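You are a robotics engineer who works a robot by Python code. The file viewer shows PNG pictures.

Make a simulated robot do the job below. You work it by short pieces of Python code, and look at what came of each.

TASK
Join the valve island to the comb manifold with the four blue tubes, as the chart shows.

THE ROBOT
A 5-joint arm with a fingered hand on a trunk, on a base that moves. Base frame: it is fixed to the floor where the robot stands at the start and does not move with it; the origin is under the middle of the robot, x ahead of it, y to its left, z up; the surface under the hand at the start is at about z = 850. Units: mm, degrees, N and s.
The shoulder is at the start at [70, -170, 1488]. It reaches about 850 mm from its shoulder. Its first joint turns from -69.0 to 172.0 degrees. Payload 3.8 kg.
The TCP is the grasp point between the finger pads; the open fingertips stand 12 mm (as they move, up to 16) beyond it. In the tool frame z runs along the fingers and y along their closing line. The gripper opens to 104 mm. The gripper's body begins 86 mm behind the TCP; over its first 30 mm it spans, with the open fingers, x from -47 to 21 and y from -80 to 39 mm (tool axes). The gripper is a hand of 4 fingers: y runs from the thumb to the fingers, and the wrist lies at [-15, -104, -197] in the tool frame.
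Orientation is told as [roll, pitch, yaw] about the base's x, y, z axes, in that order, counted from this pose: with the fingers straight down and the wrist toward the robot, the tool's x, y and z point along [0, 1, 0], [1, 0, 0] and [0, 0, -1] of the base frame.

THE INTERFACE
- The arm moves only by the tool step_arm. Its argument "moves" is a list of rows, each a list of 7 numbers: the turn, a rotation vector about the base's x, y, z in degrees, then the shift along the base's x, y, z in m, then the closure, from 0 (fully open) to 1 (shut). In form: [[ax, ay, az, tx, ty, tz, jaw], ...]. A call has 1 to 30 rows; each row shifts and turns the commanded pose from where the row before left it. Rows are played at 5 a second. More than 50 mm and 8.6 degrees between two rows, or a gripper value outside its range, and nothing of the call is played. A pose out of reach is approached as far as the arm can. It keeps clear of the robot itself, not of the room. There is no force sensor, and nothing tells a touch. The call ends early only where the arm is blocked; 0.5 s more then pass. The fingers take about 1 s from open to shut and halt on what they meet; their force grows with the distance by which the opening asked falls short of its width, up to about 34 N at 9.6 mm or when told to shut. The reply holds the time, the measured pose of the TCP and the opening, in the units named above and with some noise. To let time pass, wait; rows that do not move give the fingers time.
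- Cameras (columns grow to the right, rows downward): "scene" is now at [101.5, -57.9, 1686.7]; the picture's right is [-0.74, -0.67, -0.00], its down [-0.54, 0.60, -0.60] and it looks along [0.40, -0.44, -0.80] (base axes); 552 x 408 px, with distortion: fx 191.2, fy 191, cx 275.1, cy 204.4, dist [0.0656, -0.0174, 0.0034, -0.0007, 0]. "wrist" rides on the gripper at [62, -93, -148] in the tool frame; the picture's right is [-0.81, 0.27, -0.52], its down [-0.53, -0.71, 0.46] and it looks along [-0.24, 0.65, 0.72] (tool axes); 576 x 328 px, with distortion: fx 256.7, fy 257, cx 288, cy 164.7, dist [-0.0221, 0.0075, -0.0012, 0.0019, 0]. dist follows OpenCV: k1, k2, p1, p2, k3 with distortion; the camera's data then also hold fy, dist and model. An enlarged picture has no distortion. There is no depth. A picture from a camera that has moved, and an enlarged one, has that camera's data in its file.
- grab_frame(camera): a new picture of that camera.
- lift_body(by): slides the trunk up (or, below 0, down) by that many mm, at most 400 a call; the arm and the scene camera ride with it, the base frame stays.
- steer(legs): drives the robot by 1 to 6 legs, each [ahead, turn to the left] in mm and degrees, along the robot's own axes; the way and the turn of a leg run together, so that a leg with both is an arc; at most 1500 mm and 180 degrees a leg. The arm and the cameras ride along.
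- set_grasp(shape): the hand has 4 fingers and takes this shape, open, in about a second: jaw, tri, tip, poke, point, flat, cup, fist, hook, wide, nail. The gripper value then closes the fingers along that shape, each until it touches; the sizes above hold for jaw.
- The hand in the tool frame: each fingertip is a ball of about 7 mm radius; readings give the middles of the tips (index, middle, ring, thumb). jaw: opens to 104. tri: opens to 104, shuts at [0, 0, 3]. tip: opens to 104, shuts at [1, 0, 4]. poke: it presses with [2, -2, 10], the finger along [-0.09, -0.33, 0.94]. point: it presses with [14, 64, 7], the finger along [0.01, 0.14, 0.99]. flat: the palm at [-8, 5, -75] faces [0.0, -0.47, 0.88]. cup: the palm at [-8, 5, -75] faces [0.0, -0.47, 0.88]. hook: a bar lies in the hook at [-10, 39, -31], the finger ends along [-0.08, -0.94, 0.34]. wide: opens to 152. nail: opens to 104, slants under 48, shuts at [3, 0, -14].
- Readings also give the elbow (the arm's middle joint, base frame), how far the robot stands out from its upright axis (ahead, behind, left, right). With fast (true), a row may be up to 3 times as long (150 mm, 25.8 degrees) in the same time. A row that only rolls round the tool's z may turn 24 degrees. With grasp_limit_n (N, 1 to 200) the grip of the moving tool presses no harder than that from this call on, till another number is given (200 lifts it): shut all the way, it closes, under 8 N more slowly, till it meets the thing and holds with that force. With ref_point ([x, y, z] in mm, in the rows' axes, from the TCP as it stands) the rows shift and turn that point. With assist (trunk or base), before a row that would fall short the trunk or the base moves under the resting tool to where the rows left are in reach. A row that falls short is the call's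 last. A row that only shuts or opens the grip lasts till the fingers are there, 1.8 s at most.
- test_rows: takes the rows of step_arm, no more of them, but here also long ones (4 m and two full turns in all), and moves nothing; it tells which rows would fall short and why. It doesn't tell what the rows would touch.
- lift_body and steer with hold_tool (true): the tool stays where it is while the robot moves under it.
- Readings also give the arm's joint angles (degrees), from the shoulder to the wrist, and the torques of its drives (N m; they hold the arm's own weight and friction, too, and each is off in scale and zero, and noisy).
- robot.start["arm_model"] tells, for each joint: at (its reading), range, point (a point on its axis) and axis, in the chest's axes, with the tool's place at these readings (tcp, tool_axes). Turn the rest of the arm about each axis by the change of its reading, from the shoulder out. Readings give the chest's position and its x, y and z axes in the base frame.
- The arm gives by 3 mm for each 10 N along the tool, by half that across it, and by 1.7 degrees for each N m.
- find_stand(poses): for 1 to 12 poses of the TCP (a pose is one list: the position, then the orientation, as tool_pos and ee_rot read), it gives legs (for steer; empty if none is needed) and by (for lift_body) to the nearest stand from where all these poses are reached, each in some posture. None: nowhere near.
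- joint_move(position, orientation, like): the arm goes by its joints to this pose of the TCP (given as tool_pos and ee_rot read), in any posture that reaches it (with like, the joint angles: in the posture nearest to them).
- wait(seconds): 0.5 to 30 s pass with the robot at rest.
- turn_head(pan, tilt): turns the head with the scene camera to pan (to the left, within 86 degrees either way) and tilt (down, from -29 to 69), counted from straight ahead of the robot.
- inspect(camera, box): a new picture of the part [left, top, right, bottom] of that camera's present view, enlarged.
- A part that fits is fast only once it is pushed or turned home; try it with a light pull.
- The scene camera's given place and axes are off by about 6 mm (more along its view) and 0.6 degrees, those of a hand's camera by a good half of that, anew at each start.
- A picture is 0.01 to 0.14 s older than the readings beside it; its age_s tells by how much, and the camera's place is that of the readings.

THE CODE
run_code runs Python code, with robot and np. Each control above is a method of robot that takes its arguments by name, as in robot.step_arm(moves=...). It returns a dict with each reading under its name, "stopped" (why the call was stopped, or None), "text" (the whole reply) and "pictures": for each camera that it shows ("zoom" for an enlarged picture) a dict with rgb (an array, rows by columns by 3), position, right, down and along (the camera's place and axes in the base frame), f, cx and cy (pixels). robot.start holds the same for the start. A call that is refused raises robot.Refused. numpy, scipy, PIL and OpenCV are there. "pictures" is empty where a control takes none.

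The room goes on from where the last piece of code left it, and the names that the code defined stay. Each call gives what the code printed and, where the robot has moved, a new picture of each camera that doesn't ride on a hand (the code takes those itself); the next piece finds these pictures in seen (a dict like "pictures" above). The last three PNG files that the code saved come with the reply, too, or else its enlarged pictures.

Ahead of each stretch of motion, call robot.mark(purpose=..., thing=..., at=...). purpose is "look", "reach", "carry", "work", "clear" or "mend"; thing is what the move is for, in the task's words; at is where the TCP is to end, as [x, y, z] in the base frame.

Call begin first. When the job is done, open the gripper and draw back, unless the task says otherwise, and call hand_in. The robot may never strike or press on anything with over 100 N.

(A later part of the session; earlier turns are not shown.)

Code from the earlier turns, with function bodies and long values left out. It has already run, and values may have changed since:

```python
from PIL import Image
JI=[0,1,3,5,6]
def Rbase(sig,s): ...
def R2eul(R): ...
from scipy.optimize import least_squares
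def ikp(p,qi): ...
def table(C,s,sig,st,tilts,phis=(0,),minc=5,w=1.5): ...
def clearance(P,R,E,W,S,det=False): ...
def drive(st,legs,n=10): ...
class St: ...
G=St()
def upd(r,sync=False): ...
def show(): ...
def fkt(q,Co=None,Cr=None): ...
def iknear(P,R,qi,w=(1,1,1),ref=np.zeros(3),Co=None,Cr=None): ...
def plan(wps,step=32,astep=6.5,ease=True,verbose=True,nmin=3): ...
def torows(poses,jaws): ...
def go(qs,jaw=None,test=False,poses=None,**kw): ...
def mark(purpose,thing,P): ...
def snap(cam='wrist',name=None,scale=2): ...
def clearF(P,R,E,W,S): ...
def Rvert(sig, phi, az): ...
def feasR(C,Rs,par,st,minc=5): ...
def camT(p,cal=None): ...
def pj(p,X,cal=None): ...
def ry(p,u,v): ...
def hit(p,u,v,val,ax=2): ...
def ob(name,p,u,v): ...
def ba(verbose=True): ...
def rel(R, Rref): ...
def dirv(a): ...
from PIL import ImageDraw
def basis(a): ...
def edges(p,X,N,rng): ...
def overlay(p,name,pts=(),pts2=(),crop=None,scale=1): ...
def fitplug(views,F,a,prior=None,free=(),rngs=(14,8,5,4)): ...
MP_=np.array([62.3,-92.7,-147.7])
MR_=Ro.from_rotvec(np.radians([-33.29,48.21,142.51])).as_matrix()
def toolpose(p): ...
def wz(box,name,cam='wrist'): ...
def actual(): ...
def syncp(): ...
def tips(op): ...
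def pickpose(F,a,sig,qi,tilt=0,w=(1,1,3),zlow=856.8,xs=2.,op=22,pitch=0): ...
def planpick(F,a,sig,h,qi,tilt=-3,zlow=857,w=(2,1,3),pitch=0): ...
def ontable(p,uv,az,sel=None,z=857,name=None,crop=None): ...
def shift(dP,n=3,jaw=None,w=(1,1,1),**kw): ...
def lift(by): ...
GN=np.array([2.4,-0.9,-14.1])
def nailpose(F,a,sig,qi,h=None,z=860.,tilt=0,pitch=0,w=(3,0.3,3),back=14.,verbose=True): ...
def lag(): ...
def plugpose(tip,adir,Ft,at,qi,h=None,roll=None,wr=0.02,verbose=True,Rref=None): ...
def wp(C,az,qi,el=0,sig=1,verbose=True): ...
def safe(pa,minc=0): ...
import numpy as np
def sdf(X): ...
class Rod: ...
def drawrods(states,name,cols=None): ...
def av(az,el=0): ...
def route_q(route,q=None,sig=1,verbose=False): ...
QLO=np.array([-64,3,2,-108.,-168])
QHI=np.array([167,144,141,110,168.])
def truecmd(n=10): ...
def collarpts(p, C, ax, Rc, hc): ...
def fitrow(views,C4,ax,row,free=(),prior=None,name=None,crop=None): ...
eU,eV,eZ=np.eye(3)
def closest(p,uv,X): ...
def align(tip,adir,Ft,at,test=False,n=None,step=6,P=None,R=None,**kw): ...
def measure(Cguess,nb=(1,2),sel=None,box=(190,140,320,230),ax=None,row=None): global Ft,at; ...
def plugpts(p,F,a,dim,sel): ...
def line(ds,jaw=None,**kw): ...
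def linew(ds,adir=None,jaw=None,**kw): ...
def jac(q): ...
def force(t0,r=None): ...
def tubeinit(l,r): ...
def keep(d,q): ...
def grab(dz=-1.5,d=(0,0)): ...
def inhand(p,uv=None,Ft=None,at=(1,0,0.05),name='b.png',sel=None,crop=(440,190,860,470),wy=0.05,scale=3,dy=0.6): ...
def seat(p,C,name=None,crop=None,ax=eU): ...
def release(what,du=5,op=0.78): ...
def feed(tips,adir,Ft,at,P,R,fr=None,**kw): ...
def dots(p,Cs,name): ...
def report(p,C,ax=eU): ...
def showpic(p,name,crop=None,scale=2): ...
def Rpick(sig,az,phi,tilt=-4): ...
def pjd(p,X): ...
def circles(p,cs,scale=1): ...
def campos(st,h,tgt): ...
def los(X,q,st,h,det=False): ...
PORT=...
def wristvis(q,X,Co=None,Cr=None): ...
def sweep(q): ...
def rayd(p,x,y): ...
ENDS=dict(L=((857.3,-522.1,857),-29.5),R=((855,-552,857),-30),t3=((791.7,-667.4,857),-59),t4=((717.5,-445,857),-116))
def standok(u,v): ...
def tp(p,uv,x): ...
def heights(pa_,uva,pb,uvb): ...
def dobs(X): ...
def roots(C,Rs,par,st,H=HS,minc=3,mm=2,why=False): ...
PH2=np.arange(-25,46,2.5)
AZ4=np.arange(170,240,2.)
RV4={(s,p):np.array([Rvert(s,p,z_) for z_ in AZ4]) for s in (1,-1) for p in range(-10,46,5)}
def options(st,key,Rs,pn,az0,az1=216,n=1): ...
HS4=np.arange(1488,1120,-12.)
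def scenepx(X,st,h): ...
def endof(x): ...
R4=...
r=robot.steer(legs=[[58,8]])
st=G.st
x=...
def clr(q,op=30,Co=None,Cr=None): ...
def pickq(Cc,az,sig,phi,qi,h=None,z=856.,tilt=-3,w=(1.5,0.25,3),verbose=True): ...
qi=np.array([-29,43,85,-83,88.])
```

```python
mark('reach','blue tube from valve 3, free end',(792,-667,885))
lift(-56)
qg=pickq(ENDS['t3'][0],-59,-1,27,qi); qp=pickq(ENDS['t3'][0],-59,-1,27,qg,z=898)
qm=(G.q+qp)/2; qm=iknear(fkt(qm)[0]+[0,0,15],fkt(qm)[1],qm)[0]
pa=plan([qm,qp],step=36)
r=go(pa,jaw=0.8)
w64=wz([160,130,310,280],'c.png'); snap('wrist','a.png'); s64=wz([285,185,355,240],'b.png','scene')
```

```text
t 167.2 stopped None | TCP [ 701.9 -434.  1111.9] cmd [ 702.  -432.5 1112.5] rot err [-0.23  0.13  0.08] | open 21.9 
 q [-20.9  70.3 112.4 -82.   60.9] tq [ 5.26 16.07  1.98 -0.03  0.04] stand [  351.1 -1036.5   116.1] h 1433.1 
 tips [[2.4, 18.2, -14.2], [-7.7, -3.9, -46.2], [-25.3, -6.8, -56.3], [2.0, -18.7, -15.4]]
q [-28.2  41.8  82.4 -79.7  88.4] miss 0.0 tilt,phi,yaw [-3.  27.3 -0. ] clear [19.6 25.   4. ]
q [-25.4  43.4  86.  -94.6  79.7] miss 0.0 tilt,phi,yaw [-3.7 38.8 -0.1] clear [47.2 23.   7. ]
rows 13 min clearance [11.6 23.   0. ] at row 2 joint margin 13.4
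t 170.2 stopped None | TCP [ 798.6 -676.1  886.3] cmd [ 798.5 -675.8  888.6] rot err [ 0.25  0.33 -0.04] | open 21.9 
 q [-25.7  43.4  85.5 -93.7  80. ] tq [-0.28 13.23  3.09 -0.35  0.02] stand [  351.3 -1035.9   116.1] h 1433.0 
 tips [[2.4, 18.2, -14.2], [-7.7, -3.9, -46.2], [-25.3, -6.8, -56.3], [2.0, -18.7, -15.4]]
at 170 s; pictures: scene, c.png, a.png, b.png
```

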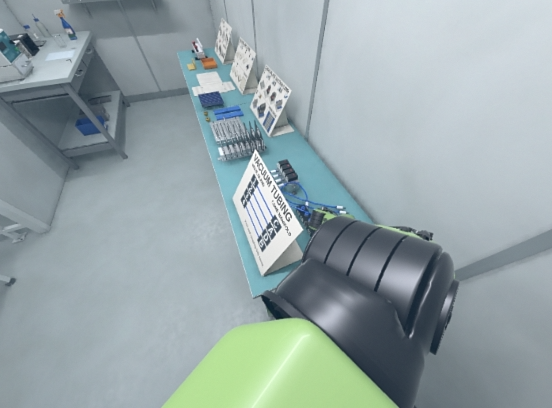

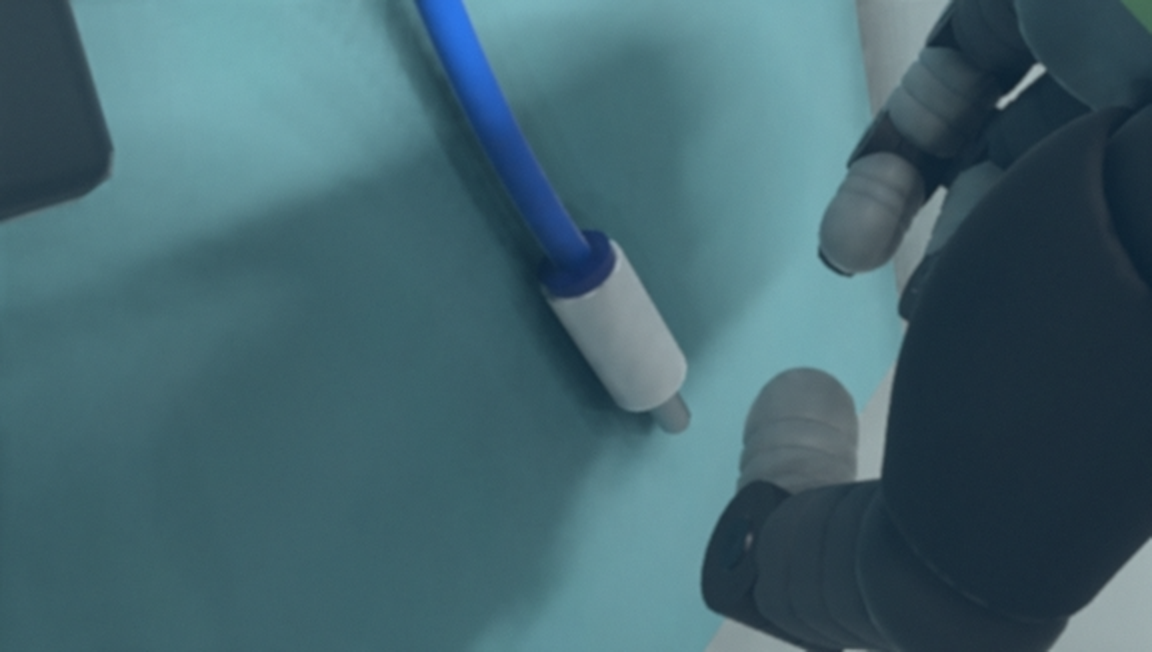

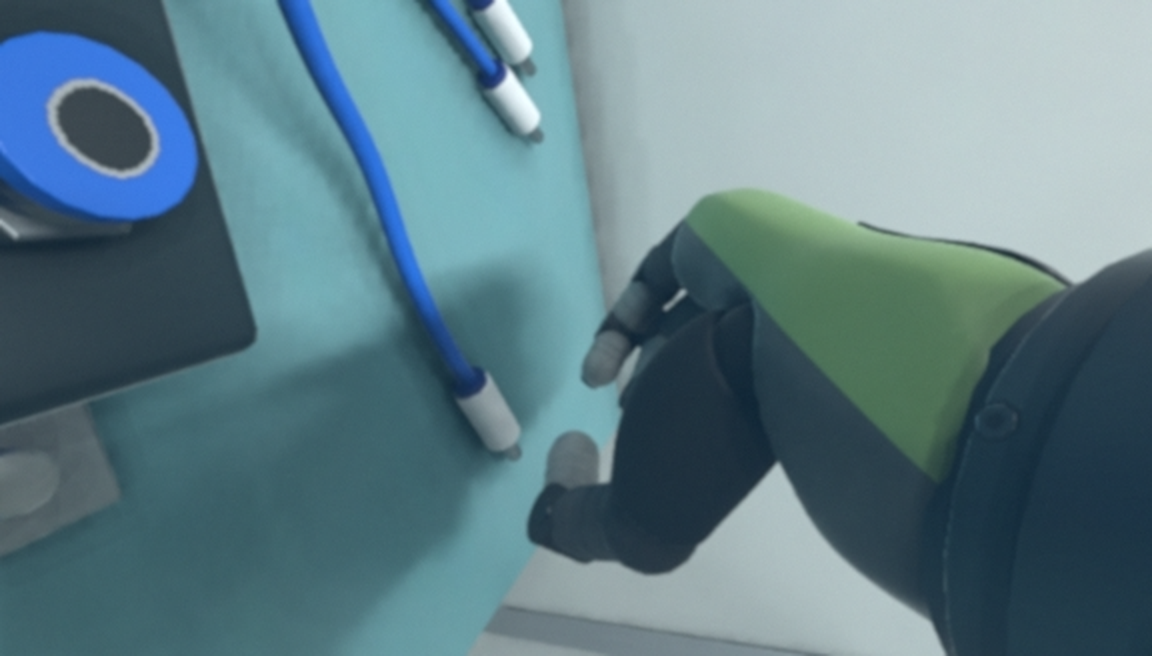

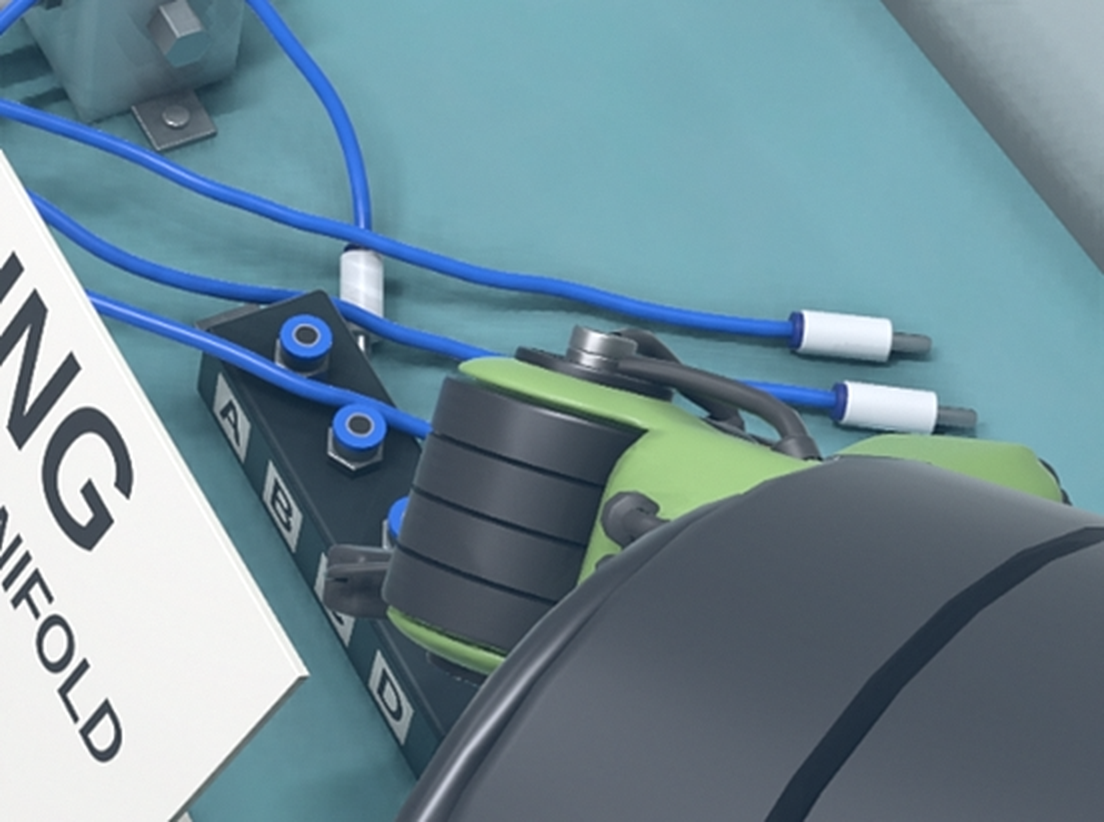

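```python
SELR=dict(wa=(-26,-2),wb=(-26,-2),sa=(8,12),sb=(8,12),tip=False,front=True,rear=True)
F0_=hit(w64,652,385,857.5); print(F0_)
F,a,d,ov,md=fitplug([(w64,SELR)],F0_,dirv(-59),prior=lambda F,a,d:[a[2]/.05,(F[2]-858)/3])
overlay(w64,'b.png',*ov[0],crop=(440,170,780,470),scale=3); print(F.round(1),a.round(3),np.degrees(np.arctan2(a[1],a[0])).round(1),md)
w64d=wz([0,0,130,125],'a.png')
def ringpts(C,r,n=24):
    t=np.linspace(0,2*np.pi,n,endpoint=False); N=np.stack([np.cos(t),np.sin(t),0*t],1); return C+N*r,N
print(hit(w64d,*pj(w64d,PORT['D']),903),pj(w64d,PORT['D']),camT(w64d)[0])
```

```text
[ 804.03 -682.78  857.5 ]
[ 800.6 -679.7  859.4] [ 0.45 -0.89  0.02] -63.1 0.14176745240773167
[ 673.  -592.1  903. ] [129.73 332.85] [ 645.94 -606.96  960.17]
at 170 s; pictures: b.png, a.png
```

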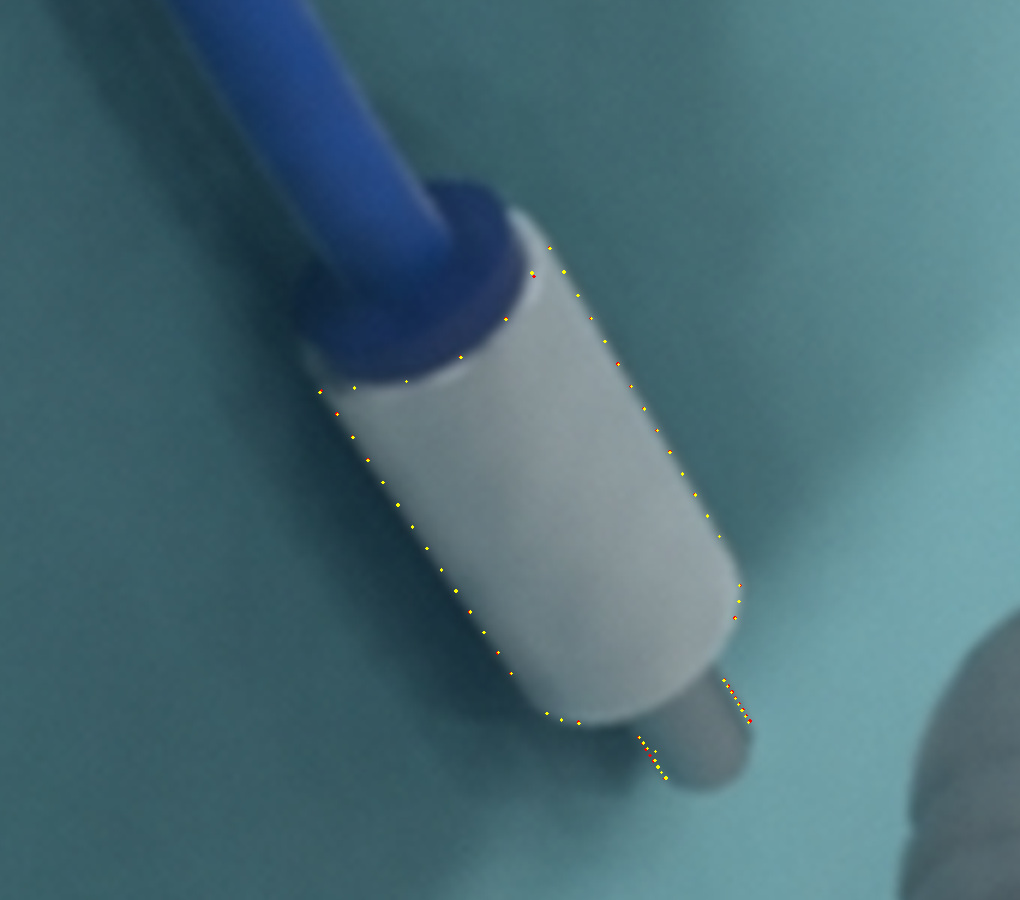

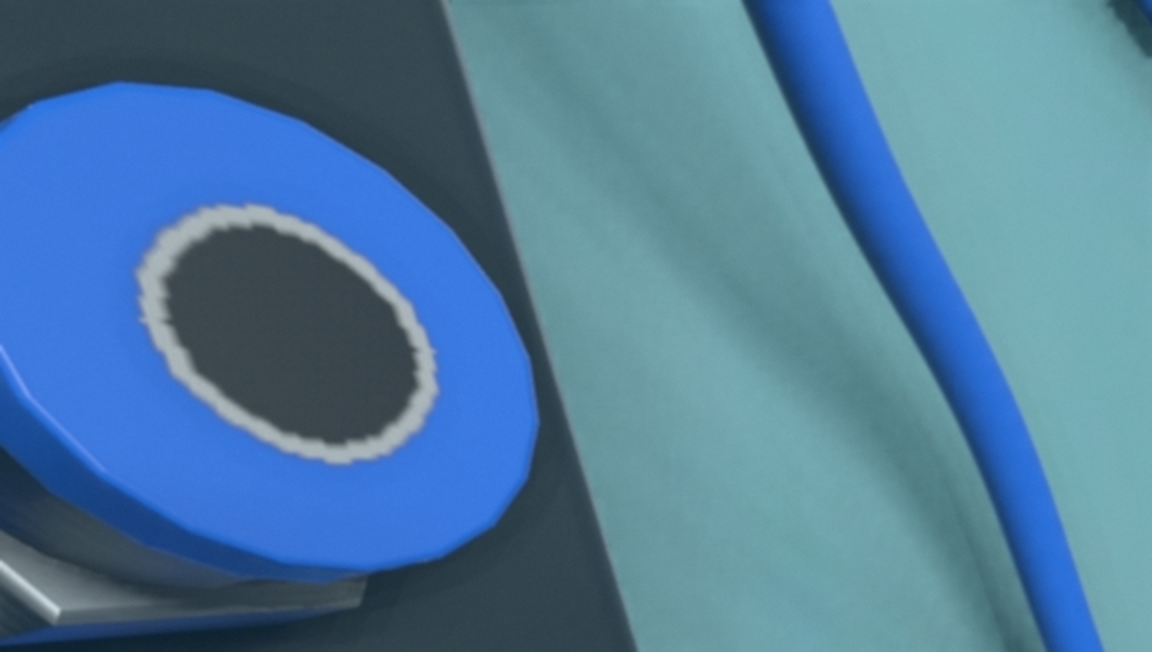

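```python
rim=[(120,82),(215,92),(300,122),(385,170),(455,232),(505,298),(533,365),(539,425),(527,482),(495,527),(105,468),(20,385)]
ring=[(240,205),(330,235),(410,305),(437,375),(345,464),(230,425),(160,355),(137,285)]; hole=[(240,226),(330,255),(418,365),(340,446),(230,400),(166,305)]
def fr(x):
    return np.r_[[np.linalg.norm(hit(w64d,*uv,x[2])[:2]-x[:2])-8 for uv in rim],[np.linalg.norm(hit(w64d,*uv,x[2])[:2]-x[:2])-x[3] for uv in ring],[np.linalg.norm(hit(w64d,*uv,x[2])[:2]-x[:2])-x[4] for uv in hole]]
s=least_squares(fr,[675,-594,903,3.7,3.2]); print(s.x.round(2),np.abs(s.fun).max().round(2)); Dw=s.x[:3].copy()
print('back edge',[hit(w64d,*uv,886).round(1) for uv in [(447,0),(637,650)]])
print(w64['state']['P']-G.P)
```

```text
[ 677.41 -591.91  903.6     4.29    3.61] 0.12
back edge [array([ 698.7, -569.3,  886. ]), array([ 698.8, -602.9,  886. ])]
[ 2.58 -0.5  -1.05]
at 170 s; pictures: none, as the robot has not moved
```

```python
F=hit(w64,*pj(w64,F),858.6); az=np.degrees(np.arctan2(a[1],a[0])); Cc=F-dirv(az)*16; print(Cc,az)
G.P=actual()[0]
qg=pickq(Cc,az,-1,26,G.q,z=856.3,tilt=-3)
pa=safe(plan([qg],step=12),10)
mark('reach','blue tube from valve 3, free end',fkt(qg)[0]); T0=np.array(G.r['joint torques'])[JI]
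r=go(pa); lag(); force(T0)
w65=wz([220,160,350,260],'c.png')
```

```text
[ 794.61 -666.02  858.6 ] -63.082192223488235
q [-23.6  40.6  78.2 -84.7  85.9] miss 0.0 tilt,phi,yaw [-3.4 31.2 -0. ] clear [19.3 25.   4. ]
rows 7 min clearance [19.3 25.   4. ] at row 6 joint margin 14.3
t 172.1 stopped None | TCP [ 796.7 -673.1  846.6] cmd [ 800.2 -673.7  845.6] rot err [-0.22  0.27  0.04] | open 22.2 
 q [-23.3  40.4  78.1 -84.7  85.5] tq [-0.53  8.63  2.77  0.41  0.11] stand [  348.9 -1038.    116.1] h 1433.9 
 tips [[2.4, 18.2, -14.2], [-7.7, -3.9, -46.2], [-25.3, -6.8, -56.3], [0.6, -18.2, -15.3]]
actual-cmd [-3.53  1.46  2.52] tip heights [860.  859.8]
hand pushes with [-1.4 -0.3 -9.4] N; rest [ 0.19 -0.58 -0.06 -0.14  0.06]
at 172 s; pictures: scene, c.png
```

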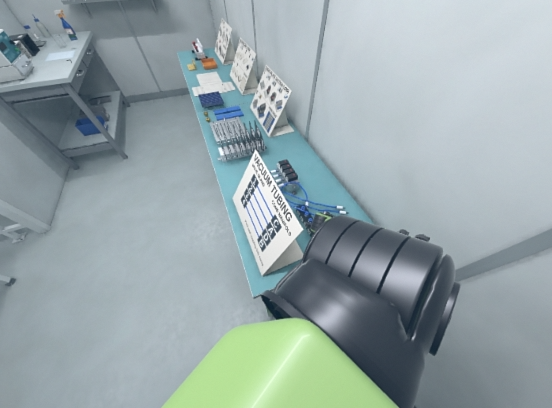

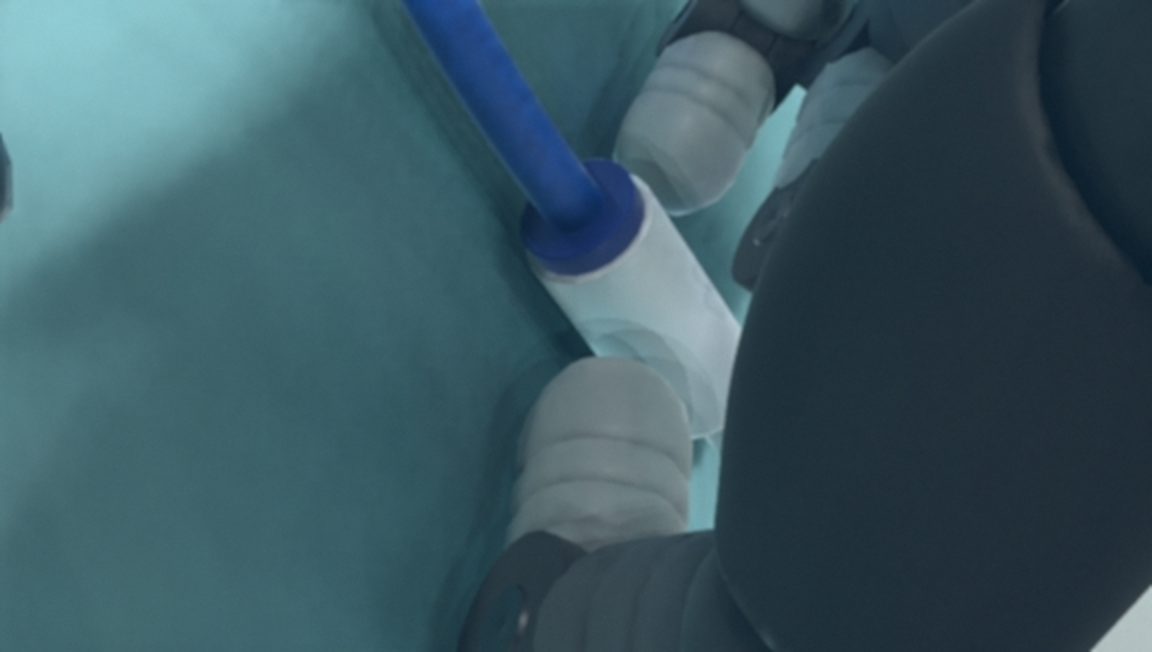

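```python
def cylpts(p,F,a,feats):
    """feats: ('s',r,s0,s1,side,n) silhouette; ('c',r,s,t0,t1,n) arc, angle from the side facing the camera"""
    o,_=camT(p); a=a/np.linalg.norm(a); w=o-F; wp_=w-a*(w@a); D=np.linalg.norm(wp_); e1=wp_/D; e2=np.cross(a,e1); X=[];N=[]
    for ft in feats:
        if ft[0]=='s':
            _,r,s0,s1,sg,n=ft; c=r/D; nn=c*e1+sg*np.sqrt(1-c*c)*e2
            for s in np.linspace(s0,s1,n): X.append(F+a*s+nn*r); N.append(nn)
        else:
            _,r,s,t0,t1,n=ft
            for t in np.radians(np.linspace(t0,t1,n)):
                nn=np.cos(t)*e1+np.sin(t)*e2; tg=-np.sin(t)*e1+np.cos(t)*e2; x=F+a*s+nn*r; X.append(x); m=np.cross(tg,x-o); N.append(m/np.linalg.norm(m))
    return np.array(X),np.array(N)
def fitcyl(views,F,a,prior=None,rngs=(12,7,5,4,3),extra=()):
    """views: (picture, feats or function of the extra parameters giving feats)"""
    a,b,c=basis(np.array(a,float)); x=np.r_[F,0,0,extra]
    def un(x): aa=a+b*x[3]+c*x[4]; return x[:3],aa/np.linalg.norm(aa)
    def pts(x,p,ft): return cylpts(p,*un(x),ft(x[5:]) if callable(ft) else ft)
    for rng in rngs:
        E=[edges(p,*pts(x,p,ft),rng*p.get('rs',1)) for p,ft in views]
        def f(x):
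            r=[((pj(p,pts(x,p,ft)[0])-e[0])*e[1]).sum(1)/1.5 for (p,ft),e in zip(views,E)]
            if prior: r.append(prior(*un(x),x[5:]))
            return np.concatenate(r)
        s=least_squares(f,x,loss='cauchy',x_scale=np.r_[1,1,1,.03,.03,np.ones(len(extra))]); x=s.x
    return *un(x),x[5:],[(pj(p,pts(x,p,ft)[0]),e[0]) for (p,ft),e in zip(views,E)],np.median(np.abs(s.fun))*1.5
P,R=w65['state']['P'],w65['state']['R']
Fg=closest(w65,(590,228),P+R@np.array([12,0,-20.]))+dirv(az)*28
X,N=cylpts(w65,Fg,dirv(az),[('s',7,-26,-10,1,6),('c',6.4,-31,100,260,12)]); X2,_=cylpts(w65,Fg,dirv(az),[('s',7,-26,-10,-1,6),('c',6.4,-28,0,70,6),('c',7,0,0,70,6)])
overlay(w65,'b.png',pj(w65,X),pj(w65,X2),crop=(420,80,820,480),scale=2)
```

```text
at 172 s; pictures: b.png
```

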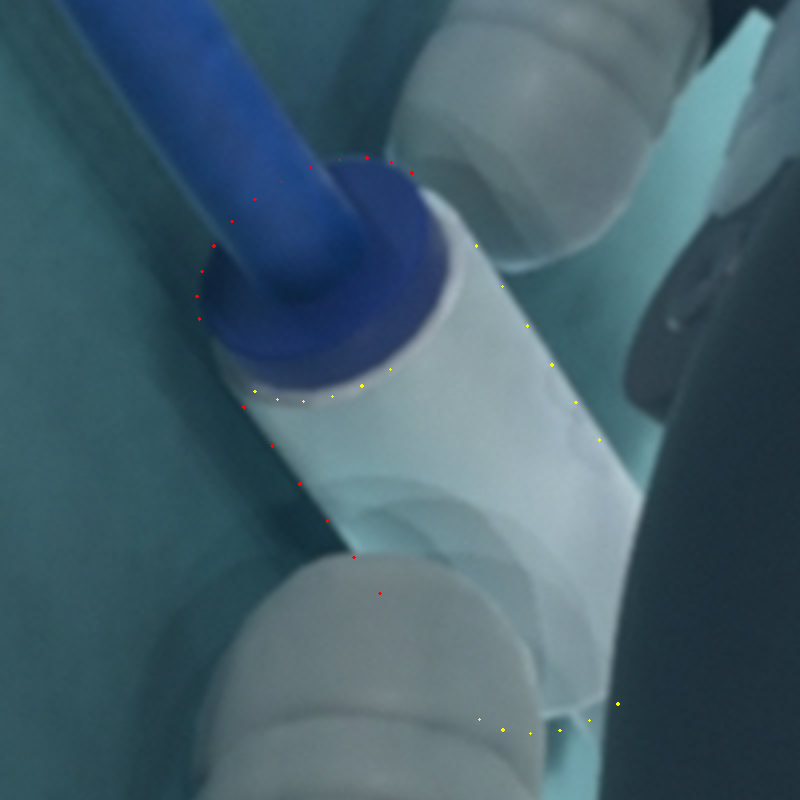

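```python
def FR(e,thumb=-18,front=(8,28)):
    return [('s',7,-26,thumb,1,6),('s',7,-26,-8,-1,12),('c',e[0],-28,-60,60,12),('c',e[0],-28-e[1],100,135,4),('c',e[0],-28-e[1],225,260,4)]+([('c',7,0,*front,4)] if front else [])
F,a,e,ov,md=fitcyl([(w65,FR)],Fg,dirv(az),prior=lambda F,a,e:[a[2]/.03],extra=(6.3,3))
overlay(w65,'b.png',*ov[0],crop=(420,80,820,480),scale=2)
def intool(F,a,P,R):
    Fq=R.T@(F-P); aq=R.T@a; s=(GN-Fq)@aq; c=Fq+aq*s; nz=np.array([aq[2],0,-aq[0]]); nz*=np.sign(nz[2])
    print('face',Fq.round(2),'axis',aq.round(3).tolist(),'phi',np.degrees(np.arctan2(aq[2],abs(aq[0]))).round(1),'| grip',round(-s,1),'behind face; side',round(c[1],1),'depth beyond usual',round((c-GN)@nz,1)); return Fq,aq
print(F.round(1),a.round(3),e,md); intool(F,a,P,R)
```

```text
[ 799.5 -679.1  859.8] [ 0.47 -0.88 -0.  ] [6.02 3.01] 0.06736854050790644
face [-12.42  -0.03  -6.17] axis [-0.853, 0.022, 0.522] phi 31.5 | grip 16.8 behind face; side -0.4 depth beyond usual -1.0
at 172 s; pictures: b.png
```

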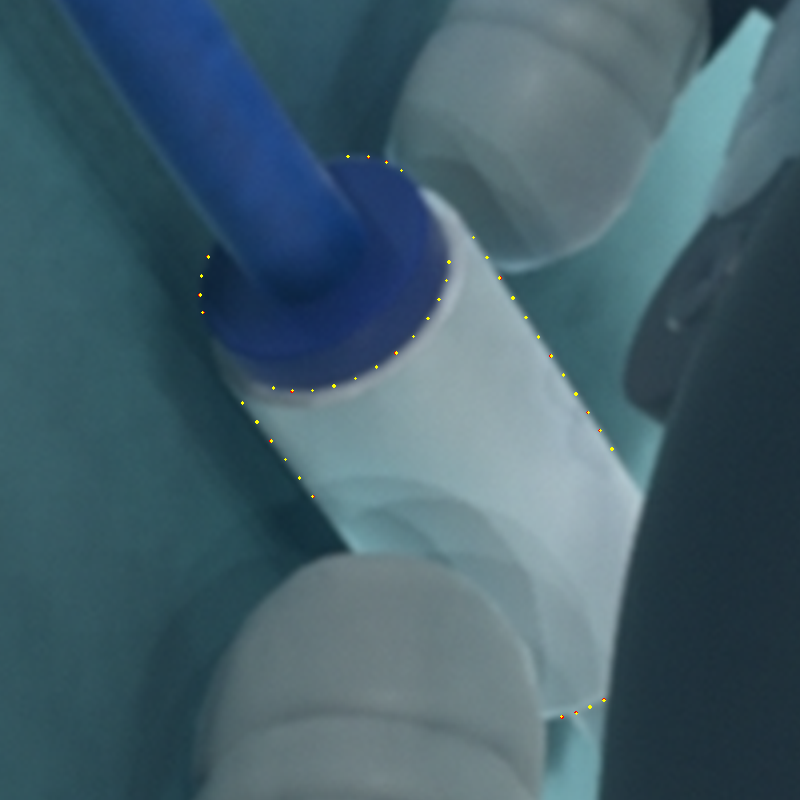

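```python
grab(0.0)
mark('carry','blue tube from valve 3, free end',G.P+[-3,4,26])
r=shift([-3,4,26],3,w=(1,.3,1)); lag()
w66=wz([220,160,350,260],'c.png')
def hold(p,Ft,at,name='b.png',feats=None,wy=0.6,crop=(420,80,820,480)):
    P,R=p['state']['P'],p['state']['R']; ym=(p['tips'][0,1]+p['tips'][3,1])/2+0.6
    def prior(F,a,e):
        F,a=R.T@(F-P),R.T@a; c=F+a*((GN-F)@a); return [(c[1]-ym)/wy,a[1]/.1]
    F,a,e,ov,md=fitcyl([(p,feats or FR((6,3),-21))],P+R@Ft,R@at,prior=prior)
    if name: overlay(p,name,*ov[0],crop=crop,scale=2)
    print('fit',round(md,2),'mid of tips',round(ym,1),end=' '); return intool(F,a,P,R)
Ft,at=hold(w66,np.array([-12.4,-0.5,-6.2]),np.array([-.853,0,.522]))
```

```text
t 173.2 stopped None | TCP [ 796.7 -672.9  847.1] cmd [ 800.2 -673.7  845.6] rot err [-0.04  0.34  0.16] | open 11.8 
 q [-23.4  40.5  78.4 -84.8  85.7] tq [-1.29  7.86  2.28  0.43  0.07] stand [  348.8 -1038.    116.1] h 1433.7 
 tips [[2.4, 11.8, -14.4], [-7.7, -3.9, -46.2], [-25.3, -6.8, -56.3], [0.3, -13.9, -14.9]]
actual-cmd [-3.25  0.54  2.17] tip heights [859.5 859.5]
t 174.2 stopped None | TCP [ 793.8 -669.3  871.6] cmd [ 797.2 -669.7  871.6] rot err [-0.15  0.33 -0.15] | open 10.2 
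 q [-22.6  41.7  81.6 -92.2  82.6] tq [ 1.25 12.79  2.57 -0.37 -0.02] stand [  349.9 -1036.2   116.1] h 1433.2 
 tips [[2.5, 10.7, -14.0], [-8.2, -2.3, -53.8], [-24.5, -5.7, -61.9], [2.8, -14.9, -14.4]]
actual-cmd [-3.59  0.19  0.65] tip heights [882.8 881.2]
fit 0.69 mid of tips -1.5 face [-10.44  -2.31  -4.52] axis [-0.801, -0.081, 0.593] phi 36.5 | grip 16.1 behind face; side -1.0 depth beyond usual 0.0
at 174 s; pictures: scene, c.png, b.png
```

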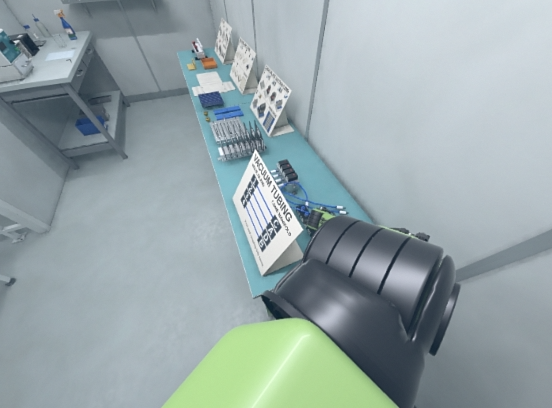

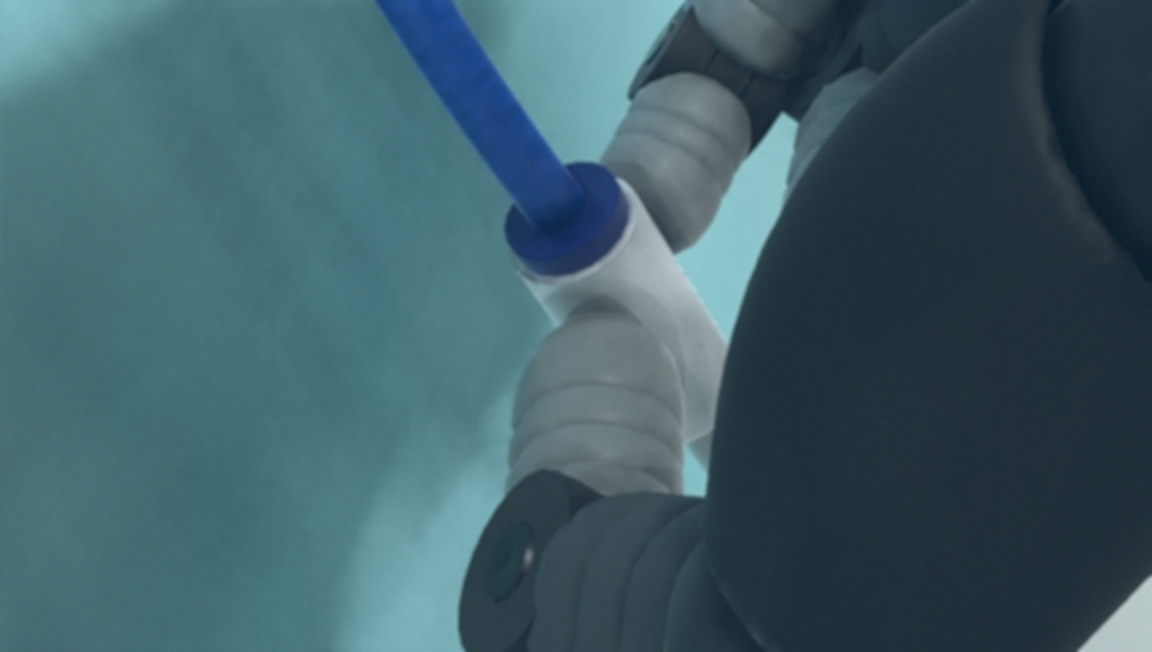

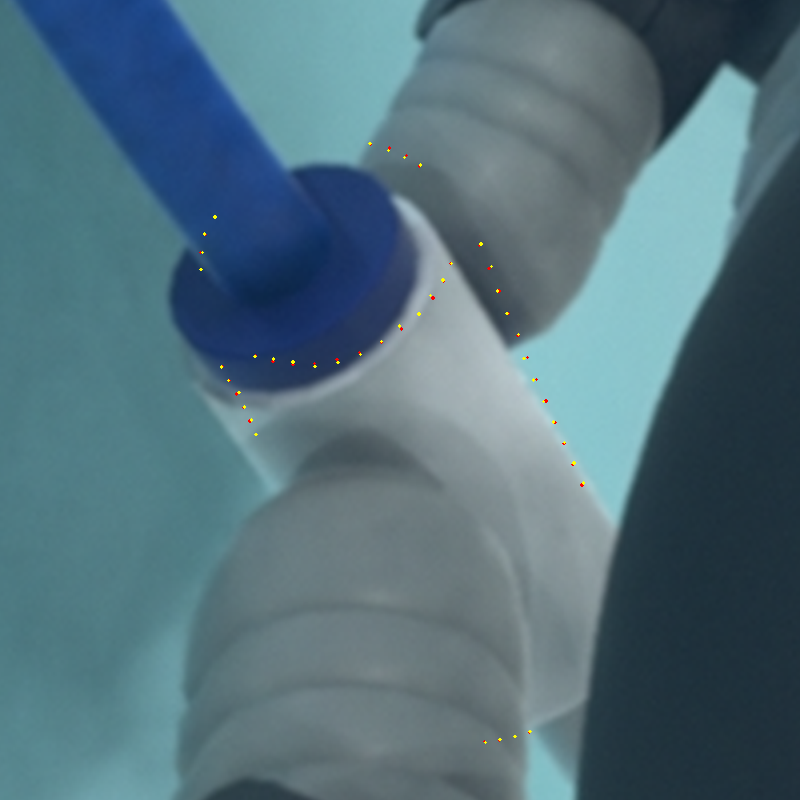

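```python
def hold(p,Ft,at,name='b.png',feats=None,wy=0.6,crop=(420,80,820,480),spread=1.6):
    P,R=p['state']['P'],p['state']['R']; ym=(p['tips'][0,1]+p['tips'][3,1])/2+0.6; feats=feats or FR((6,3),-21,(0,14))
    def prior(F,a,e):
        F,a=R.T@(F-P),R.T@a; c=F+a*((GN-F)@a); return [(c[1]-ym)/wy,a[1]/.1]
    o,A=camT(p); best=None
    for dx,dy in [(i,j) for i in (0,-1,1) for j in (0,-1,1)]:
        F,a,e,ov,md=fitcyl([(p,feats)],P+R@Ft+(A[:,0]*dx+A[:,1]*dy)*spread,R@at,prior=prior,rngs=(10,6,4,3))
        e_=edges(p,*cylpts(p,F,a,feats),1.5); sc=np.mean(np.log(e_[2]))-2*np.mean(np.minimum(np.linalg.norm(ov[0][0]-ov[0][1],axis=1),2))
        if best is None or sc>best[0]: best=(sc,F,a,ov,md)
    sc,F,a,ov,md=best
    if name: overlay(p,name,*ov[0],crop=crop,scale=2)
    print('fit',round(md,2),'mid of tips',round(ym,1),end=' '); return intool(F,a,P,R)
Ft,at=hold(w66,np.array([-12.4,-0.5,-5.2]),np.array([-.853,0,.522]))
```

```text
fit 0.06 mid of tips -1.5 face [-11.13  -1.22  -4.73] axis [-0.844, -0.005, 0.536] phi 32.4 | grip 16.4 behind face; side -1.1 depth beyond usual 0.7
at 174 s; pictures: b.png
```

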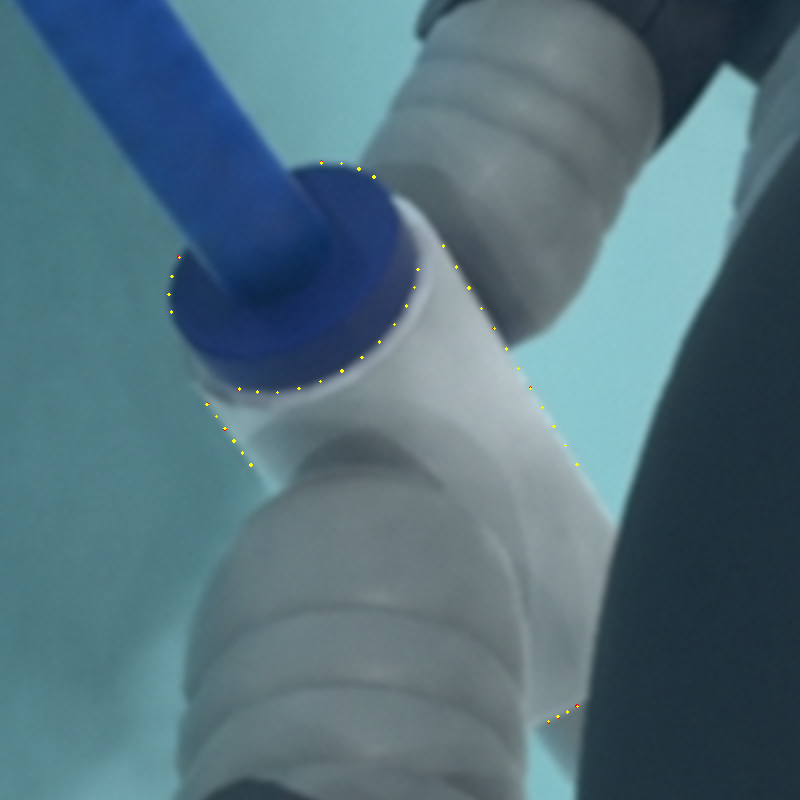

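```python
def mkrod(pts,Lg=70,mu=1.):
    r=Rod(pts,Lg=Lg,mu=mu); pts=np.array(pts,float); a0=pts[1]-pts[0]; a1=pts[-2]-pts[-1]
    fix={0:pts[0],1:pts[0]+a0/np.linalg.norm(a0)*30,len(r.X)-1:pts[-1],len(r.X)-2:pts[-1]+a1/np.linalg.norm(a1)*30}
    for k in range(6): r.step(fix)
    return r
p3=[(647,-277,894.5),(617,-277,894.5),(585,-290,890),(570,-330,872),(580,-385,862),(615,-440,870),(655,-485,892),(690,-515,895),(730,-570,875),(760,-605,875),(788,-653,883),(801,-680,883)]
print(np.linalg.norm(np.diff(np.array(p3,float),axis=0),axis=1).sum())
rA=[((775,-650,960),av(-62,-25)),((720,-615,1025),av(-62,-60)),((677,-592,1040),av(-60,-89)),((677,-592,945),av(-60,-89.9)),((677,-592,918),av(-60,-89.9))]
rB=[((765,-650,960),av(-62,-25)),((690,-625,1020),av(-70,-55)),((645,-600,1035),av(-60,-80)),((660,-595,1035),av(-60,-89.9)),((660,-595,945),av(-60,-89.9)),((677,-592,935),av(-60,-89.9)),((677,-592,918),av(-60,-89.9))]
for nm,rt in (('a.png',rA),('b.png',rB)):
    rr=mkrod(p3); S_=[rr.X.copy()]+rr.carry(rt,end=1,other=True); drawrods(S_,nm); X=S_[-1]; print(X[20:].round(0).tolist())
```

```text
547.050177389403
[[598.0, -522.0, 861.0], [596.0, -536.0, 867.0], [595.0, -547.0, 876.0], [595.0, -558.0, 887.0], [597.0, -566.0, 899.0], [600.0, -573.0, 912.0], [606.0, -579.0, 925.0], [613.0, -583.0, 937.0], [623.0, -586.0, 947.0], [635.0, -589.0, 955.0], [649.0, -590.0, 958.0], [663.0, -591.0, 956.0], [673.0, -592.0, 947.0], [677.0, -592.0, 933.0], [677.0, -592.0, 903.0]]
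[[598.0, -521.0, 861.0], [596.0, -534.0, 868.0], [595.0, -546.0, 877.0], [595.0, -556.0, 887.0], [597.0, -565.0, 899.0], [600.0, -572.0, 912.0], [606.0, -578.0, 925.0], [613.0, -582.0, 937.0], [623.0, -585.0, 947.0], [635.0, -588.0, 955.0], [649.0, -590.0, 958.0], [663.0, -591.0, 956.0], [673.0, -592.0, 947.0], [677.0, -592.0, 933.0], [677.0, -592.0, 903.0]]
at 174 s; pictures: a.png, b.png
```

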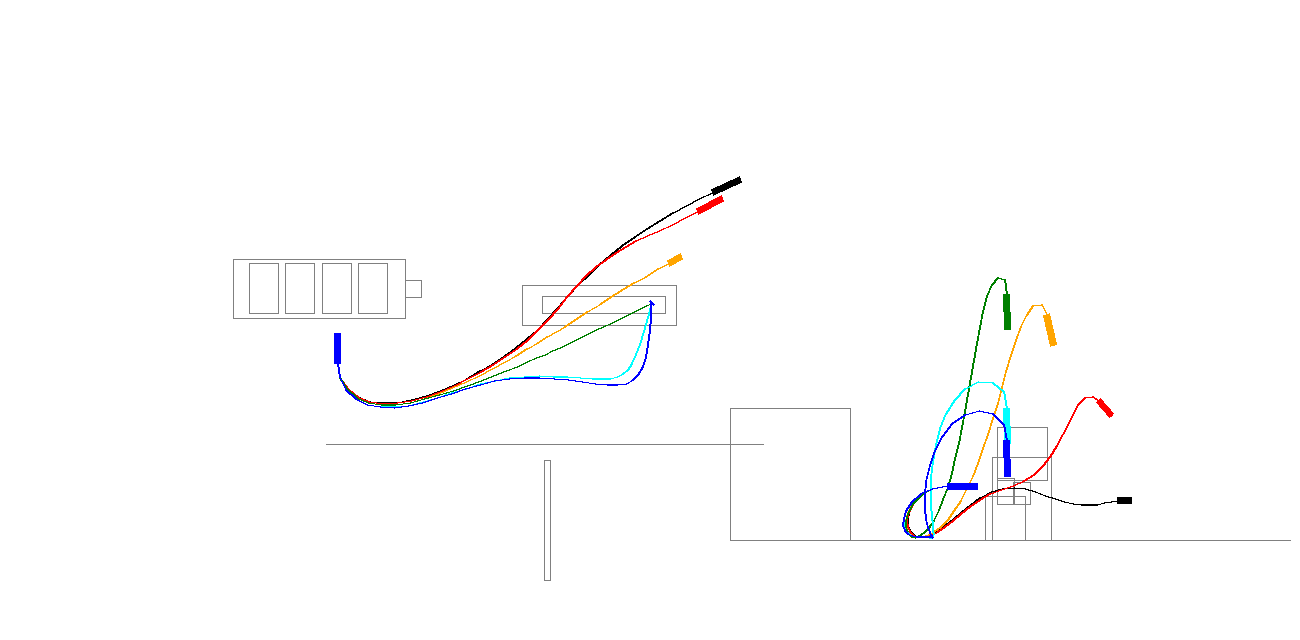

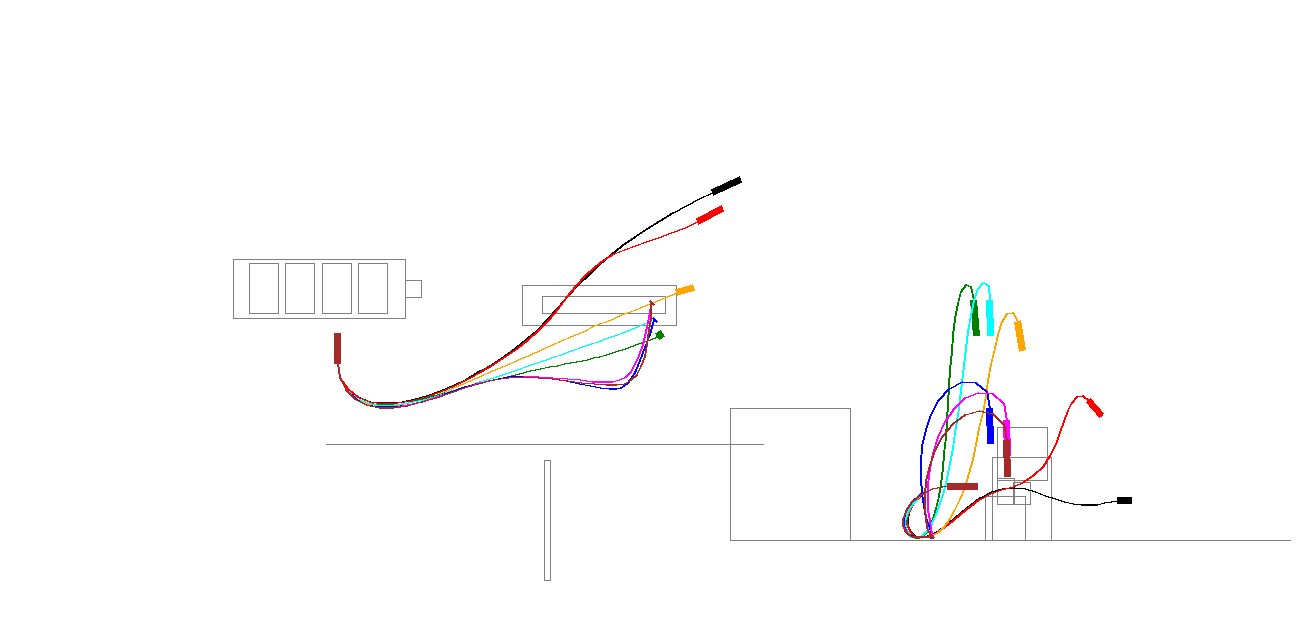

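```python
def azof(R): return np.degrees(np.arctan2(R[1,2],R[0,2]))%360
qi2=np.array([-45,65,64,58,114.]); DN=-eZ
Dg=np.array([675.5,-592,903.3])
for h in (1355,1345,1335):
    q=plugpose(Dg+[0,0,12],DN,Ft,at,qi2,h=h); Co=G.Co.copy(); Co[2]=h; print(h,azof(fkt(q,Co)[1]),los(Dg+[0,0,3],q,G.st,h,True)[0][:8],scenepx(Dg,G.st,h))
pf=snap('wrist'); h=1342; Co=G.Co.copy(); Co[2]=h
im=Image.fromarray(np.asarray(pf['rgb']).astype('uint8')).resize((1152,656),Image.LANCZOS); d=ImageDraw.Draw(im)
for off,col in (((0,0,12),'red'),((40,0,25),'yellow'),((0,0,105),'white')):
    q=plugpose(Dg+off,DN,Ft,at,qi2,h=h+(93 if off[2]>100 else 0),verbose=False); Co[2]=h+(93 if off[2]>100 else 0); P,R=fkt(q,Co)[:2]; o=P+R@MP_; A=R@MR_
    def pp(X): e=(np.array(X,float)-o)@A; return [tuple(x) for x in 2*(np.array([288,164.7])+256.7*e[:,:2]/e[:,2:])]
    for k in range(4): d.line(pp(np.vstack([ringpts(Dg+[0,36*k,0],8)[0]]*2)),fill=col)
    d.line(pp([(654,-617,886),(697,-617,886),(697,-459,886),(654,-459,886),(654,-617,886)]),fill=col)
im.save('a.png')
```

```text
q [-45.5  67.1  62.6  62.5 114.5] miss 0.0 rel [ -0.3  57.6 166.4] clear [34. 28.  7.]
1355 193.45302595798415 [22. 29. 37. 59. 77. 83. 45. 77.] [318. 216.]
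q [-46.2  69.   62.6  64.6 114.4] miss 0.0 rel [ -0.3  57.6 163.7] clear [34. 28.  7.]
1345 196.14557506454864 [24. 31. 40. 62. 82. 89. 45. 76.] [319. 215.]
q [-47.   70.9  62.5  66.7 114.3] miss 0.0 rel [ -0.3  57.6 161. ] clear [34. 28.  7.]
1335 198.87290251301437 [25. 33. 42. 66. 87. 95. 44. 76.] [319. 213.]
at 174 s; pictures: a.png
```

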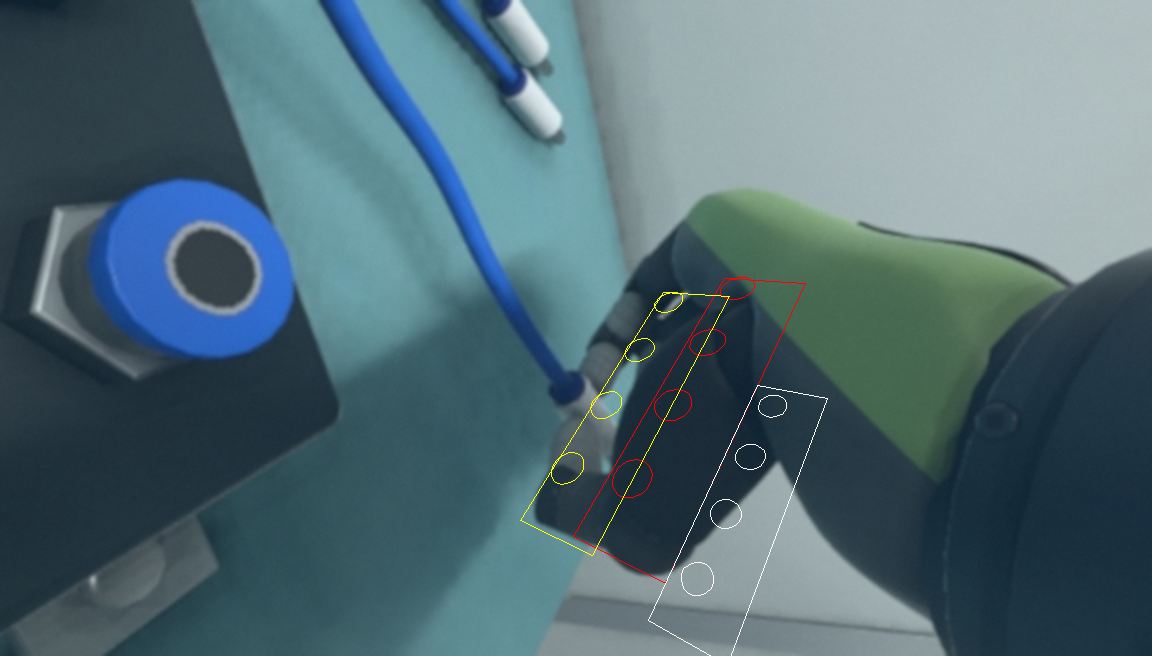

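```python
qe=plugpose(Dg+[0,0,15],DN,Ft,at,qi2,h=1345)
def via(f,Cc,q0,q1,w=(1,1,1)):
    q=q0+(q1-q0)*f; return iknear(np.array(Cc,float),fkt(q)[1],q,ref=GN,w=w)[0]
def trace(pa):
    for q in pa:
        P,R,E,W,S=fkt(q); a=R@at; print((P+R@GN).round(0),'az %.0f el %.0f'%(np.degrees(np.arctan2(a[1],a[0])),np.degrees(np.arcsin(a[2]))),q.round(0),'W',W.round(0),'cam',(P+R@MP_).round(0),np.round(clr(q,10),0))
print(fkt(qe)[0]+fkt(qe)[1]@GN)
q1=via(0.12,(780,-655,950),G.q,qe); q2=via(0.55,(730,-620,1015),G.q,qe)
pa=plan([q1,q2,qe],step=30,astep=7); trace(pa); go(pa,test=True)
```

```text
q [-46.5  69.5  62.5  65.2 114.4] miss 0.0 rel [ -0.3  57.6 162.9] clear [37. 28.  7.]
[ 676.06 -591.57 1036.44]
rows 25 min clearance [11. 11.  3.] at row 12 joint margin 0.0
[ 790. -661.  889.] az -62 el 2 [-25.  43.  84. -92.  85.] W [ 644. -638. 1040.] cam [ 644. -597.  957.] [45. 23.  7.]
[ 787. -659.  912.] az -58 el -2 [-31.  47.  93. -92.  91.] W [ 639. -659. 1063.] cam [ 637. -612.  983.] [72. 23.  7.]
[ 783. -657.  939.] az -53 el -6 [-39.  52. 102. -90.  98.] W [ 637. -683. 1089.] cam [ 629. -629. 1013.] [64. 11.  0.]
[ 779. -654.  952.] az -51 el -7 [-42.  55. 106. -91. 101.] W [ 633. -690. 1101.] cam [ 625. -634. 1027.] [58. 11.  0.]
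[ 776. -652.  959.] az -50 el -8 [-44.  57. 108. -91. 103.] W [ 631. -694. 1108.] cam [ 621. -637. 1035.] [56. 11.  0.]
[ 773. -651.  966.] az -47 el -10 [-47.  59. 110. -89. 107.] W [ 633. -702. 1115.] cam [ 619. -644. 1045.] [57. 11.  0.]
[ 770. -650.  971.] az -44 el -13 [-53.  64. 113. -85. 113.] W [ 638. -714. 1124.] cam [ 619. -654. 1055.] [63. 11.  0.]
[ 768. -649.  976.] az -40 el -17 [-61.  72. 115. -79. 124.] W [ 650. -726. 1133.] cam [ 623. -666. 1068.] [66. 23.  0.]
[ 765. -647.  980.] az -39 el -17 [-64.  75. 116. -78. 128.] W [ 650. -729. 1138.] cam [ 621. -669. 1073.] [63. 23.  0.]
[ 763. -646.  983.] az -38 el -17 [-64.  76. 116. -79. 127.] W [ 647. -728. 1140.] cam [ 618. -669. 1075.] [59. 23.  0.]
[ 760. -645.  986.] az -37 el -16 [-64.  76. 117. -80. 126.] W [ 644. -728. 1142.] cam [ 615. -669. 1077.] [56. 23.  0.]
[ 757. -644.  988.] az -36 el -15 [-64.  76. 118. -80. 126.] W [ 641. -727. 1144.] cam [ 611. -670. 1078.] [52. 23.  0.]
[ 768. -639.  990.] az -54 el -61 [-64.  77.  61.  52. 127.] W [ 906. -674. 1146.] cam [ 815. -662. 1154.] [11. 11.  3.]
[ 765. -637.  992.] az -52 el -61 [-64.  77.  61.  52. 127.] W [ 904. -670. 1147.] cam [ 813. -660. 1156.] [13. 11.  3.]
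[ 761. -636.  994.] az -51 el -62 [-64.  77.  61.  53. 126.] W [ 903. -667. 1148.] cam [ 811. -660. 1158.] [14. 11.  3.]
[ 757. -634.  997.] az -50 el -65 [-62.  76.  61.  55. 124.] W [ 903. -668. 1145.] cam [ 812. -663. 1158.] [14. 11.  3.]
[ 753. -632.  999.] az -50 el -67 [-61.  76.  61.  56. 123.] W [ 903. -668. 1144.] cam [ 812. -664. 1159.] [14. 11.  3.]
[ 748. -629. 1003.] az -50 el -68 [-60.  75.  60.  57. 122.] W [ 902. -667. 1143.] cam [ 811. -664. 1160.] [15. 11.  3.]
[ 742. -627. 1007.] az -51 el -70 [-59.  75.  60.  58. 122.] W [ 900. -664. 1142.] cam [ 809. -662. 1162.] [17. 11.  3.]
[ 736. -623. 1011.] az -53 el -71 [-58.  75.  61.  59. 122.] W [ 897. -659. 1143.] cam [ 807. -659. 1164.] [20. 11.  3.]
[ 728. -619. 1016.] az -55 el -72 [-58.  76.  61.  60. 123.] W [ 893. -654. 1143.] cam [ 803. -654. 1168.] [24. 11.  3.]
[ 711. -610. 1024.] az -57 el -78 [-54.  74.  62.  62. 120.] W [ 884. -649. 1137.] cam [ 797. -654. 1167.] [33. 11.  3.]
[ 692. -600. 1031.] az -57 el -84 [-50.  72.  62.  64. 117.] W [ 873. -646. 1128.] cam [ 788. -655. 1163.] [44. 11.  3.]
[ 680. -594. 1035.] az -57 el -89 [-47.  70.  62.  65. 115.] W [ 866. -643. 1121.] cam [ 782. -656. 1159.] [51. 11.  3.]
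code171:6: RuntimeWarning: invalid value encountered in arcsin
  P,R,E,W,S=fkt(q); a=R@at; print((P+R@GN).round(0),'az %.0f el %.0f'%(np.degrees(np.arctan2(a[1],a[0])),np.degrees(np.arcsin(a[2]))),q.round(0),'W',W.round(0),'cam',(P+R@MP_).round(0),np.round(clr(q,10),0))
[ 676. -592. 1036.] az -54 el nan [-46.  70.  63.  65. 114.] W [ 863. -642. 1120.] cam [ 780. -656. 1158.] [54. 11.  3.]
[75.3 27. ] would fall short: row 13, 14, 15, 16, 17, 18, 19, 20, 21, 22, 23, 24, 25 (row 13: joint 1 at its end (1 is at the shoulder); short by 5.0 mm and 74.0 degrees; no clear posture reaches the last pose from here; with assist the robot looks for a place from which the rows are in reach)
fingertips at the last pose, as now bent (base frame): [[382.0, -799.0, 1037.0], [420.0, -818.0, 1049.0], [436.0, -822.0, 1039.0], [380.0, -824.0, 1037.0]]
at 174 s; pictures: scene
```

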